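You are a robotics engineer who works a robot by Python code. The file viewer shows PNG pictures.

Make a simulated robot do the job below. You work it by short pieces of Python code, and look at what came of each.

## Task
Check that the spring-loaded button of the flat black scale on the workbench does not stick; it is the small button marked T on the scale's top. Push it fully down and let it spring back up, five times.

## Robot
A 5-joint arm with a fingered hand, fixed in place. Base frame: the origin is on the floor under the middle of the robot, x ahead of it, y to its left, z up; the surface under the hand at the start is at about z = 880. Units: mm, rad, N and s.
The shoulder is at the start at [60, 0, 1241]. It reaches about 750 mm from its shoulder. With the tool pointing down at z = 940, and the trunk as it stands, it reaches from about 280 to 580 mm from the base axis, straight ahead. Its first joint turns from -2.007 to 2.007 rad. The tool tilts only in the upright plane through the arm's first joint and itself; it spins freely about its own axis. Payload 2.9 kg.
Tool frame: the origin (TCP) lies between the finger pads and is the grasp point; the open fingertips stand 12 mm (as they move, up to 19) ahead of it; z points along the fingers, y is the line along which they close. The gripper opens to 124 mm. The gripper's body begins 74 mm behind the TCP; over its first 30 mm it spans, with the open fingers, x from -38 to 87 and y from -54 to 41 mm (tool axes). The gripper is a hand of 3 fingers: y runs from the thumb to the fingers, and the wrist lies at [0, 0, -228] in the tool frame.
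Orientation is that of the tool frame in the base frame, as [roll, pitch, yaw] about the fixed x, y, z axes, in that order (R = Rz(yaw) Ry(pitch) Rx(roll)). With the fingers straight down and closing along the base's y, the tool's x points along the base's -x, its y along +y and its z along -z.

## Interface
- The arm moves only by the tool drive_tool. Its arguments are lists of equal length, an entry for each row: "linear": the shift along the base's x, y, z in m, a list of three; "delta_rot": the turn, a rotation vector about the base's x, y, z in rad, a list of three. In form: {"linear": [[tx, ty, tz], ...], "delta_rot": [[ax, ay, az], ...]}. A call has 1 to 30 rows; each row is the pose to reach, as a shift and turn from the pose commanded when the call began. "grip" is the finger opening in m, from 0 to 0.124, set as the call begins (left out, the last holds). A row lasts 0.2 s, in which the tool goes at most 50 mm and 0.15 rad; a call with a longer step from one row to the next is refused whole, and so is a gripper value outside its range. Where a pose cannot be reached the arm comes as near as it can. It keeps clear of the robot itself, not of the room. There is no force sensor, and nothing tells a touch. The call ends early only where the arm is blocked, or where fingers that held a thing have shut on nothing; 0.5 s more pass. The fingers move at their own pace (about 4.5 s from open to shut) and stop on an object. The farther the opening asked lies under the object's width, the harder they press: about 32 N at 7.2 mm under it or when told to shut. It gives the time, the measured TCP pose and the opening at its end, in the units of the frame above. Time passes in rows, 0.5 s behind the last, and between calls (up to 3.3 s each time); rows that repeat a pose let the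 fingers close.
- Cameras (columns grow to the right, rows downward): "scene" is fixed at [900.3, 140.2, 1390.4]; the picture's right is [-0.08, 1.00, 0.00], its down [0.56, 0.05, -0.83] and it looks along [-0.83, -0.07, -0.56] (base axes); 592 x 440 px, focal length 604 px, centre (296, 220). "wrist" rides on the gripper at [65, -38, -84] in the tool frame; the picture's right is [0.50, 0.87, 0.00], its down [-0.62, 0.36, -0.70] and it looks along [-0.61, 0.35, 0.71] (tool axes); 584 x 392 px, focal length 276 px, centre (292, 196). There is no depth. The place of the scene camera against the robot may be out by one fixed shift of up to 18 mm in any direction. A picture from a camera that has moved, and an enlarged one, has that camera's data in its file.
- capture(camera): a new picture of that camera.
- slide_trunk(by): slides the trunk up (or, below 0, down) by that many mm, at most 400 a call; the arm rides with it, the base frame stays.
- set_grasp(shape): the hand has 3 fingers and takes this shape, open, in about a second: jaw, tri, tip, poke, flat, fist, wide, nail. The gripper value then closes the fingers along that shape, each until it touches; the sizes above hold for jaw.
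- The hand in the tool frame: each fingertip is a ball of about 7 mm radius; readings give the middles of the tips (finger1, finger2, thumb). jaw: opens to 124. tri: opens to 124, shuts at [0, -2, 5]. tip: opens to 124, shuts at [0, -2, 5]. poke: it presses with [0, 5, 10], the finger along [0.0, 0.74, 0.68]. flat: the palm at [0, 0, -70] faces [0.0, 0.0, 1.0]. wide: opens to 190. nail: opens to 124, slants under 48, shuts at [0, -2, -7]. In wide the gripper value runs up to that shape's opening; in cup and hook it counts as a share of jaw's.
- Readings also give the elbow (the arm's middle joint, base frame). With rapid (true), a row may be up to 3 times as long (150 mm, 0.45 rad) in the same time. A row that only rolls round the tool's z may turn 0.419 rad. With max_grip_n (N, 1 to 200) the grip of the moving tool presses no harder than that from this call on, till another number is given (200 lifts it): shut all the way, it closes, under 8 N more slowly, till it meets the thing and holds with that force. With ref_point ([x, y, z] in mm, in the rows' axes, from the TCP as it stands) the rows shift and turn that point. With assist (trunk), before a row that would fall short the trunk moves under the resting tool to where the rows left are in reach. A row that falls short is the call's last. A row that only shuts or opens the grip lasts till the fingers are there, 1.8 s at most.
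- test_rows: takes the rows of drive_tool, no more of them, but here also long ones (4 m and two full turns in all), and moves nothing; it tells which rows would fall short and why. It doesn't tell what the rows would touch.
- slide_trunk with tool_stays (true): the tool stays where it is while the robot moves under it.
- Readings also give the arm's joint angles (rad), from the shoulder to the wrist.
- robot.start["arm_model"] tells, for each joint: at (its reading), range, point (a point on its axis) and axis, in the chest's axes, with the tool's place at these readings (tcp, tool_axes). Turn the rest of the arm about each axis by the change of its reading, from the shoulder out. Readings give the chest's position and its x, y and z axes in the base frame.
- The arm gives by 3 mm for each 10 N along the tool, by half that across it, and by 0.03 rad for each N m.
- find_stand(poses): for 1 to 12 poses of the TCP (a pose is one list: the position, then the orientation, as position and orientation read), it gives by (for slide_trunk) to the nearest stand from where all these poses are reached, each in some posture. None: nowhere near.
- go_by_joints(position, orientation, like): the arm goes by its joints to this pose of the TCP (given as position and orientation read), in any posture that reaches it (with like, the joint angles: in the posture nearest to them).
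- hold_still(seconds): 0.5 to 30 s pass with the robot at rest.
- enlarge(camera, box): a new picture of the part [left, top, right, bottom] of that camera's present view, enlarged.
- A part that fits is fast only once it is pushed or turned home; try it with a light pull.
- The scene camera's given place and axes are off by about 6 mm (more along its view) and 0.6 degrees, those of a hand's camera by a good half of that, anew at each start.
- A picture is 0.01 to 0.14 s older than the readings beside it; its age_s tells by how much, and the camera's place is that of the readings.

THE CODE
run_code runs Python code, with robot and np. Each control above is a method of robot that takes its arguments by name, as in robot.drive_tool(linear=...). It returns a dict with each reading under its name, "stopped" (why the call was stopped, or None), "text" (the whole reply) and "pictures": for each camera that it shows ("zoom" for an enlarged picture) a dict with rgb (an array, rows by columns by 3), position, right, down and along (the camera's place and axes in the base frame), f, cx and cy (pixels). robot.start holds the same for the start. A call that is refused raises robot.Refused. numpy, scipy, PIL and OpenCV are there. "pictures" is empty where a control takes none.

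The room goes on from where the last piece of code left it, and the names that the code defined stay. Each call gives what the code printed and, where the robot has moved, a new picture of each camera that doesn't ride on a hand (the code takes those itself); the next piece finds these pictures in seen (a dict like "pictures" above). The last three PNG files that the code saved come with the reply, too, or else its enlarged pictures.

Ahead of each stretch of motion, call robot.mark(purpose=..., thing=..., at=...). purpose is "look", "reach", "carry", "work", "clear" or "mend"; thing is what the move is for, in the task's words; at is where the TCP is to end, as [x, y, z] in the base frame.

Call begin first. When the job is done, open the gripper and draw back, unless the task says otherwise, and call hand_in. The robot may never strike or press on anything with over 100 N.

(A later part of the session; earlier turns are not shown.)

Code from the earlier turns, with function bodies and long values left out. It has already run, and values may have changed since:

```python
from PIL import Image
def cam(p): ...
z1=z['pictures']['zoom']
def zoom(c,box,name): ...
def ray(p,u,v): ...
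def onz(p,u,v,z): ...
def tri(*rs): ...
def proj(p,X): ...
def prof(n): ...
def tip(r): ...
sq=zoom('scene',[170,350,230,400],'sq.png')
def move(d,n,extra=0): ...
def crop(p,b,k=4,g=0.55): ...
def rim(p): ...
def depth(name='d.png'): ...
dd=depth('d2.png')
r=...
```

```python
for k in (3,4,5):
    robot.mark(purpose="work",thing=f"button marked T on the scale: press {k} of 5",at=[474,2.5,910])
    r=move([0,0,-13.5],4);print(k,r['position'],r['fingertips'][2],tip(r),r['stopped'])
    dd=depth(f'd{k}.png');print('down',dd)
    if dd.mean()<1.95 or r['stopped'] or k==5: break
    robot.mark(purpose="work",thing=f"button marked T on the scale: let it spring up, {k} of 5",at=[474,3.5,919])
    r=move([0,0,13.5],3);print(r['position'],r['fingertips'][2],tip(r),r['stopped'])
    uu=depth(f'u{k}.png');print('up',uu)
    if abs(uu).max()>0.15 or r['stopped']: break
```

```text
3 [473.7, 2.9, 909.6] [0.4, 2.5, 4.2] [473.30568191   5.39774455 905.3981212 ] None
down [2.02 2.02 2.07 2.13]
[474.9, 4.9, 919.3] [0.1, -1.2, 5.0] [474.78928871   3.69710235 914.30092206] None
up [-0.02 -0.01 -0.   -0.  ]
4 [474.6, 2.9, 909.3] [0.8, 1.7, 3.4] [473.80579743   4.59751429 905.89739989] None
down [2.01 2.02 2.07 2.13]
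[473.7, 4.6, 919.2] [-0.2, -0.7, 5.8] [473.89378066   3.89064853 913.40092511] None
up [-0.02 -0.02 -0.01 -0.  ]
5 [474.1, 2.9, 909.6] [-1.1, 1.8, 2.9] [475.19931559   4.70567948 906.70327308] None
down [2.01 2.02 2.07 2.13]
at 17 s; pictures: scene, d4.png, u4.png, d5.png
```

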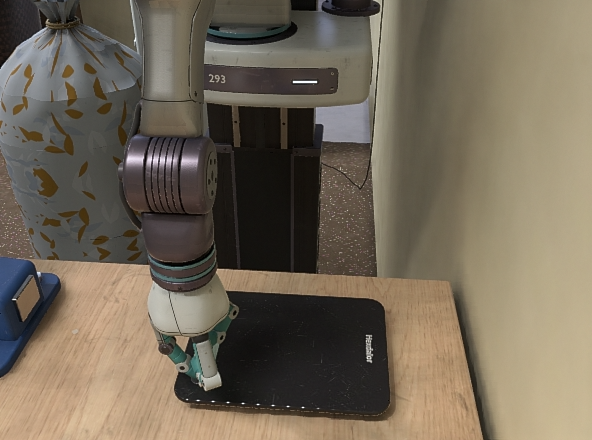

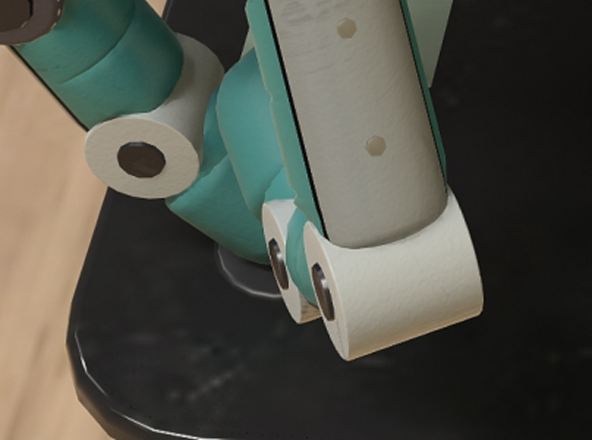

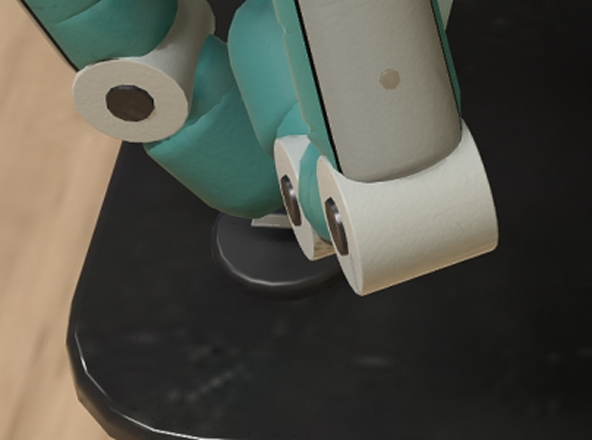

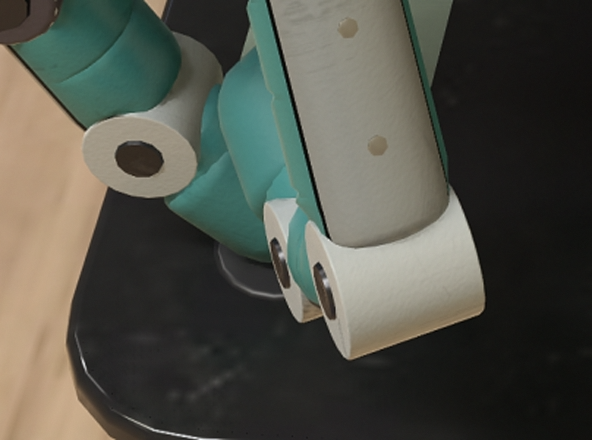

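```python
robot.mark(purpose="clear",thing="button marked T on the scale",at=[474,4,1036])
r=move([0,0,130],7);print(r['text'])
r=robot.set_grasp(shape='jaw');print(r['text'])
print('up',depth('u5.png'))
ze=zoom('scene',[160,270,410,440],'ze.png')
Image.fromarray(np.clip(np.abs(ze['rgb'].astype(int)-z1['rgb'])*3,0,255).astype(np.uint8)).save('diff.png')
```

```text
t: 19.3
position: [474.0, 4.4, 1036.0]
orientation: [-3.14, 0.0, -3.138]
grip_width: 0.0
shape: poke
fingertips: [[14.2, 8.4, -27.0], [-13.7, 7.7, -27.0], [-0.6, 0.0, 5.2]]
joint angles: [-0.007, 0.833, 0.0, 1.595, 0.0, 0.714, -1.564]
elbow: [299.1, 6.8, 1413.4]
joints allow a turn about the tool's z of: [4.538, -1.396]
trunk travel left (down, up): [-782.0, 208.0]
chest position: [1.1, 0.6, 1240.5]
chest axes: [[1.0, 0.0, -0.001], [0.0, 1.0, -0.0011], [0.001, 0.0011, 1.0]]
t: 20.2
position: [474.0, 4.4, 1035.7]
orientation: [-3.14, -0.001, 3.141]
grip_width: 123.0
shape: jaw
fingertips: [[55.8, 33.4, 5.9], [-57.3, 33.4, 6.1], [0.7, -68.3, 6.1]]
joint angles: [-0.007, 0.834, 0.0, 1.593, 0.0, 0.714, -1.566]
elbow: [299.1, 6.8, 1413.4]
trunk travel left (down, up): [-782.0, 208.0]
chest position: [1.1, 0.6, 1240.5]
chest axes: [[1.0, 0.0, -0.001], [0.0, 1.0, -0.0011], [0.001, 0.0011, 1.0]]
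up [-0.02 -0.02 -0.01 -0.  ]
ze.png {'position': array([ 900.3,  140.2, 1390.4]), 'right': array([-0.0844,  0.9964,  0.    ]), 'down': array([ 0.5553,  0.047 , -0.8303]), 'along': array([-0.8273, -0.07  , -0.5573]), 'f': 1431.3, 'cx': 322.0, 'cy': -81.0, 'age_s': 0.092}
at 20 s; pictures: scene, u5.png, ze.png, diff.png
```

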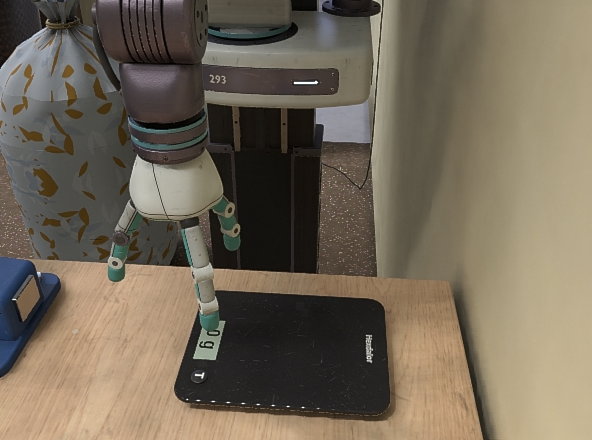

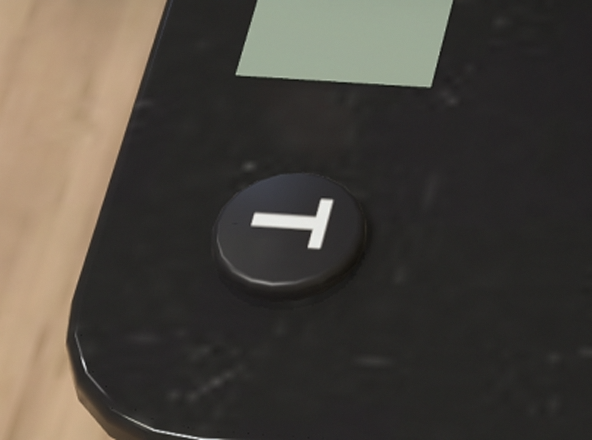

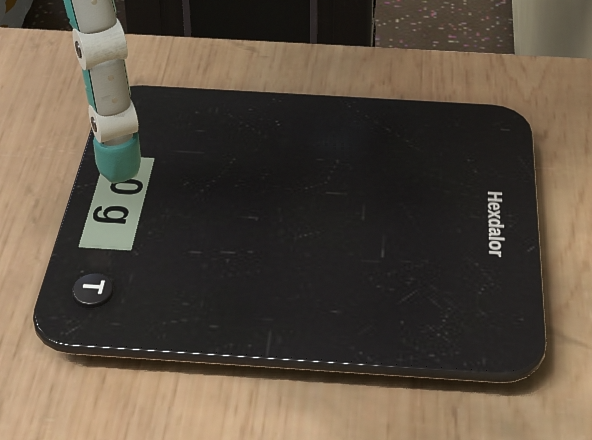

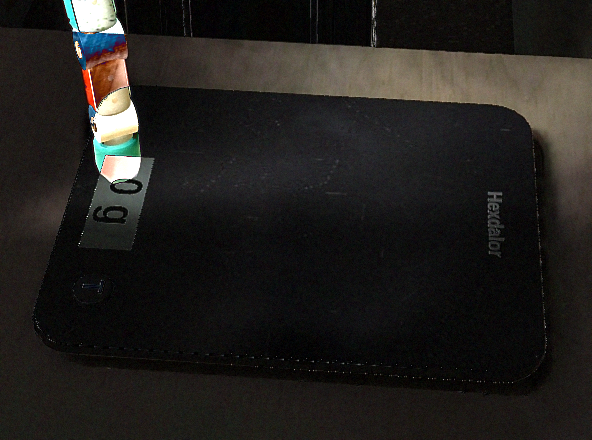

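Request:
hand_in()

```text
Handed in.
```

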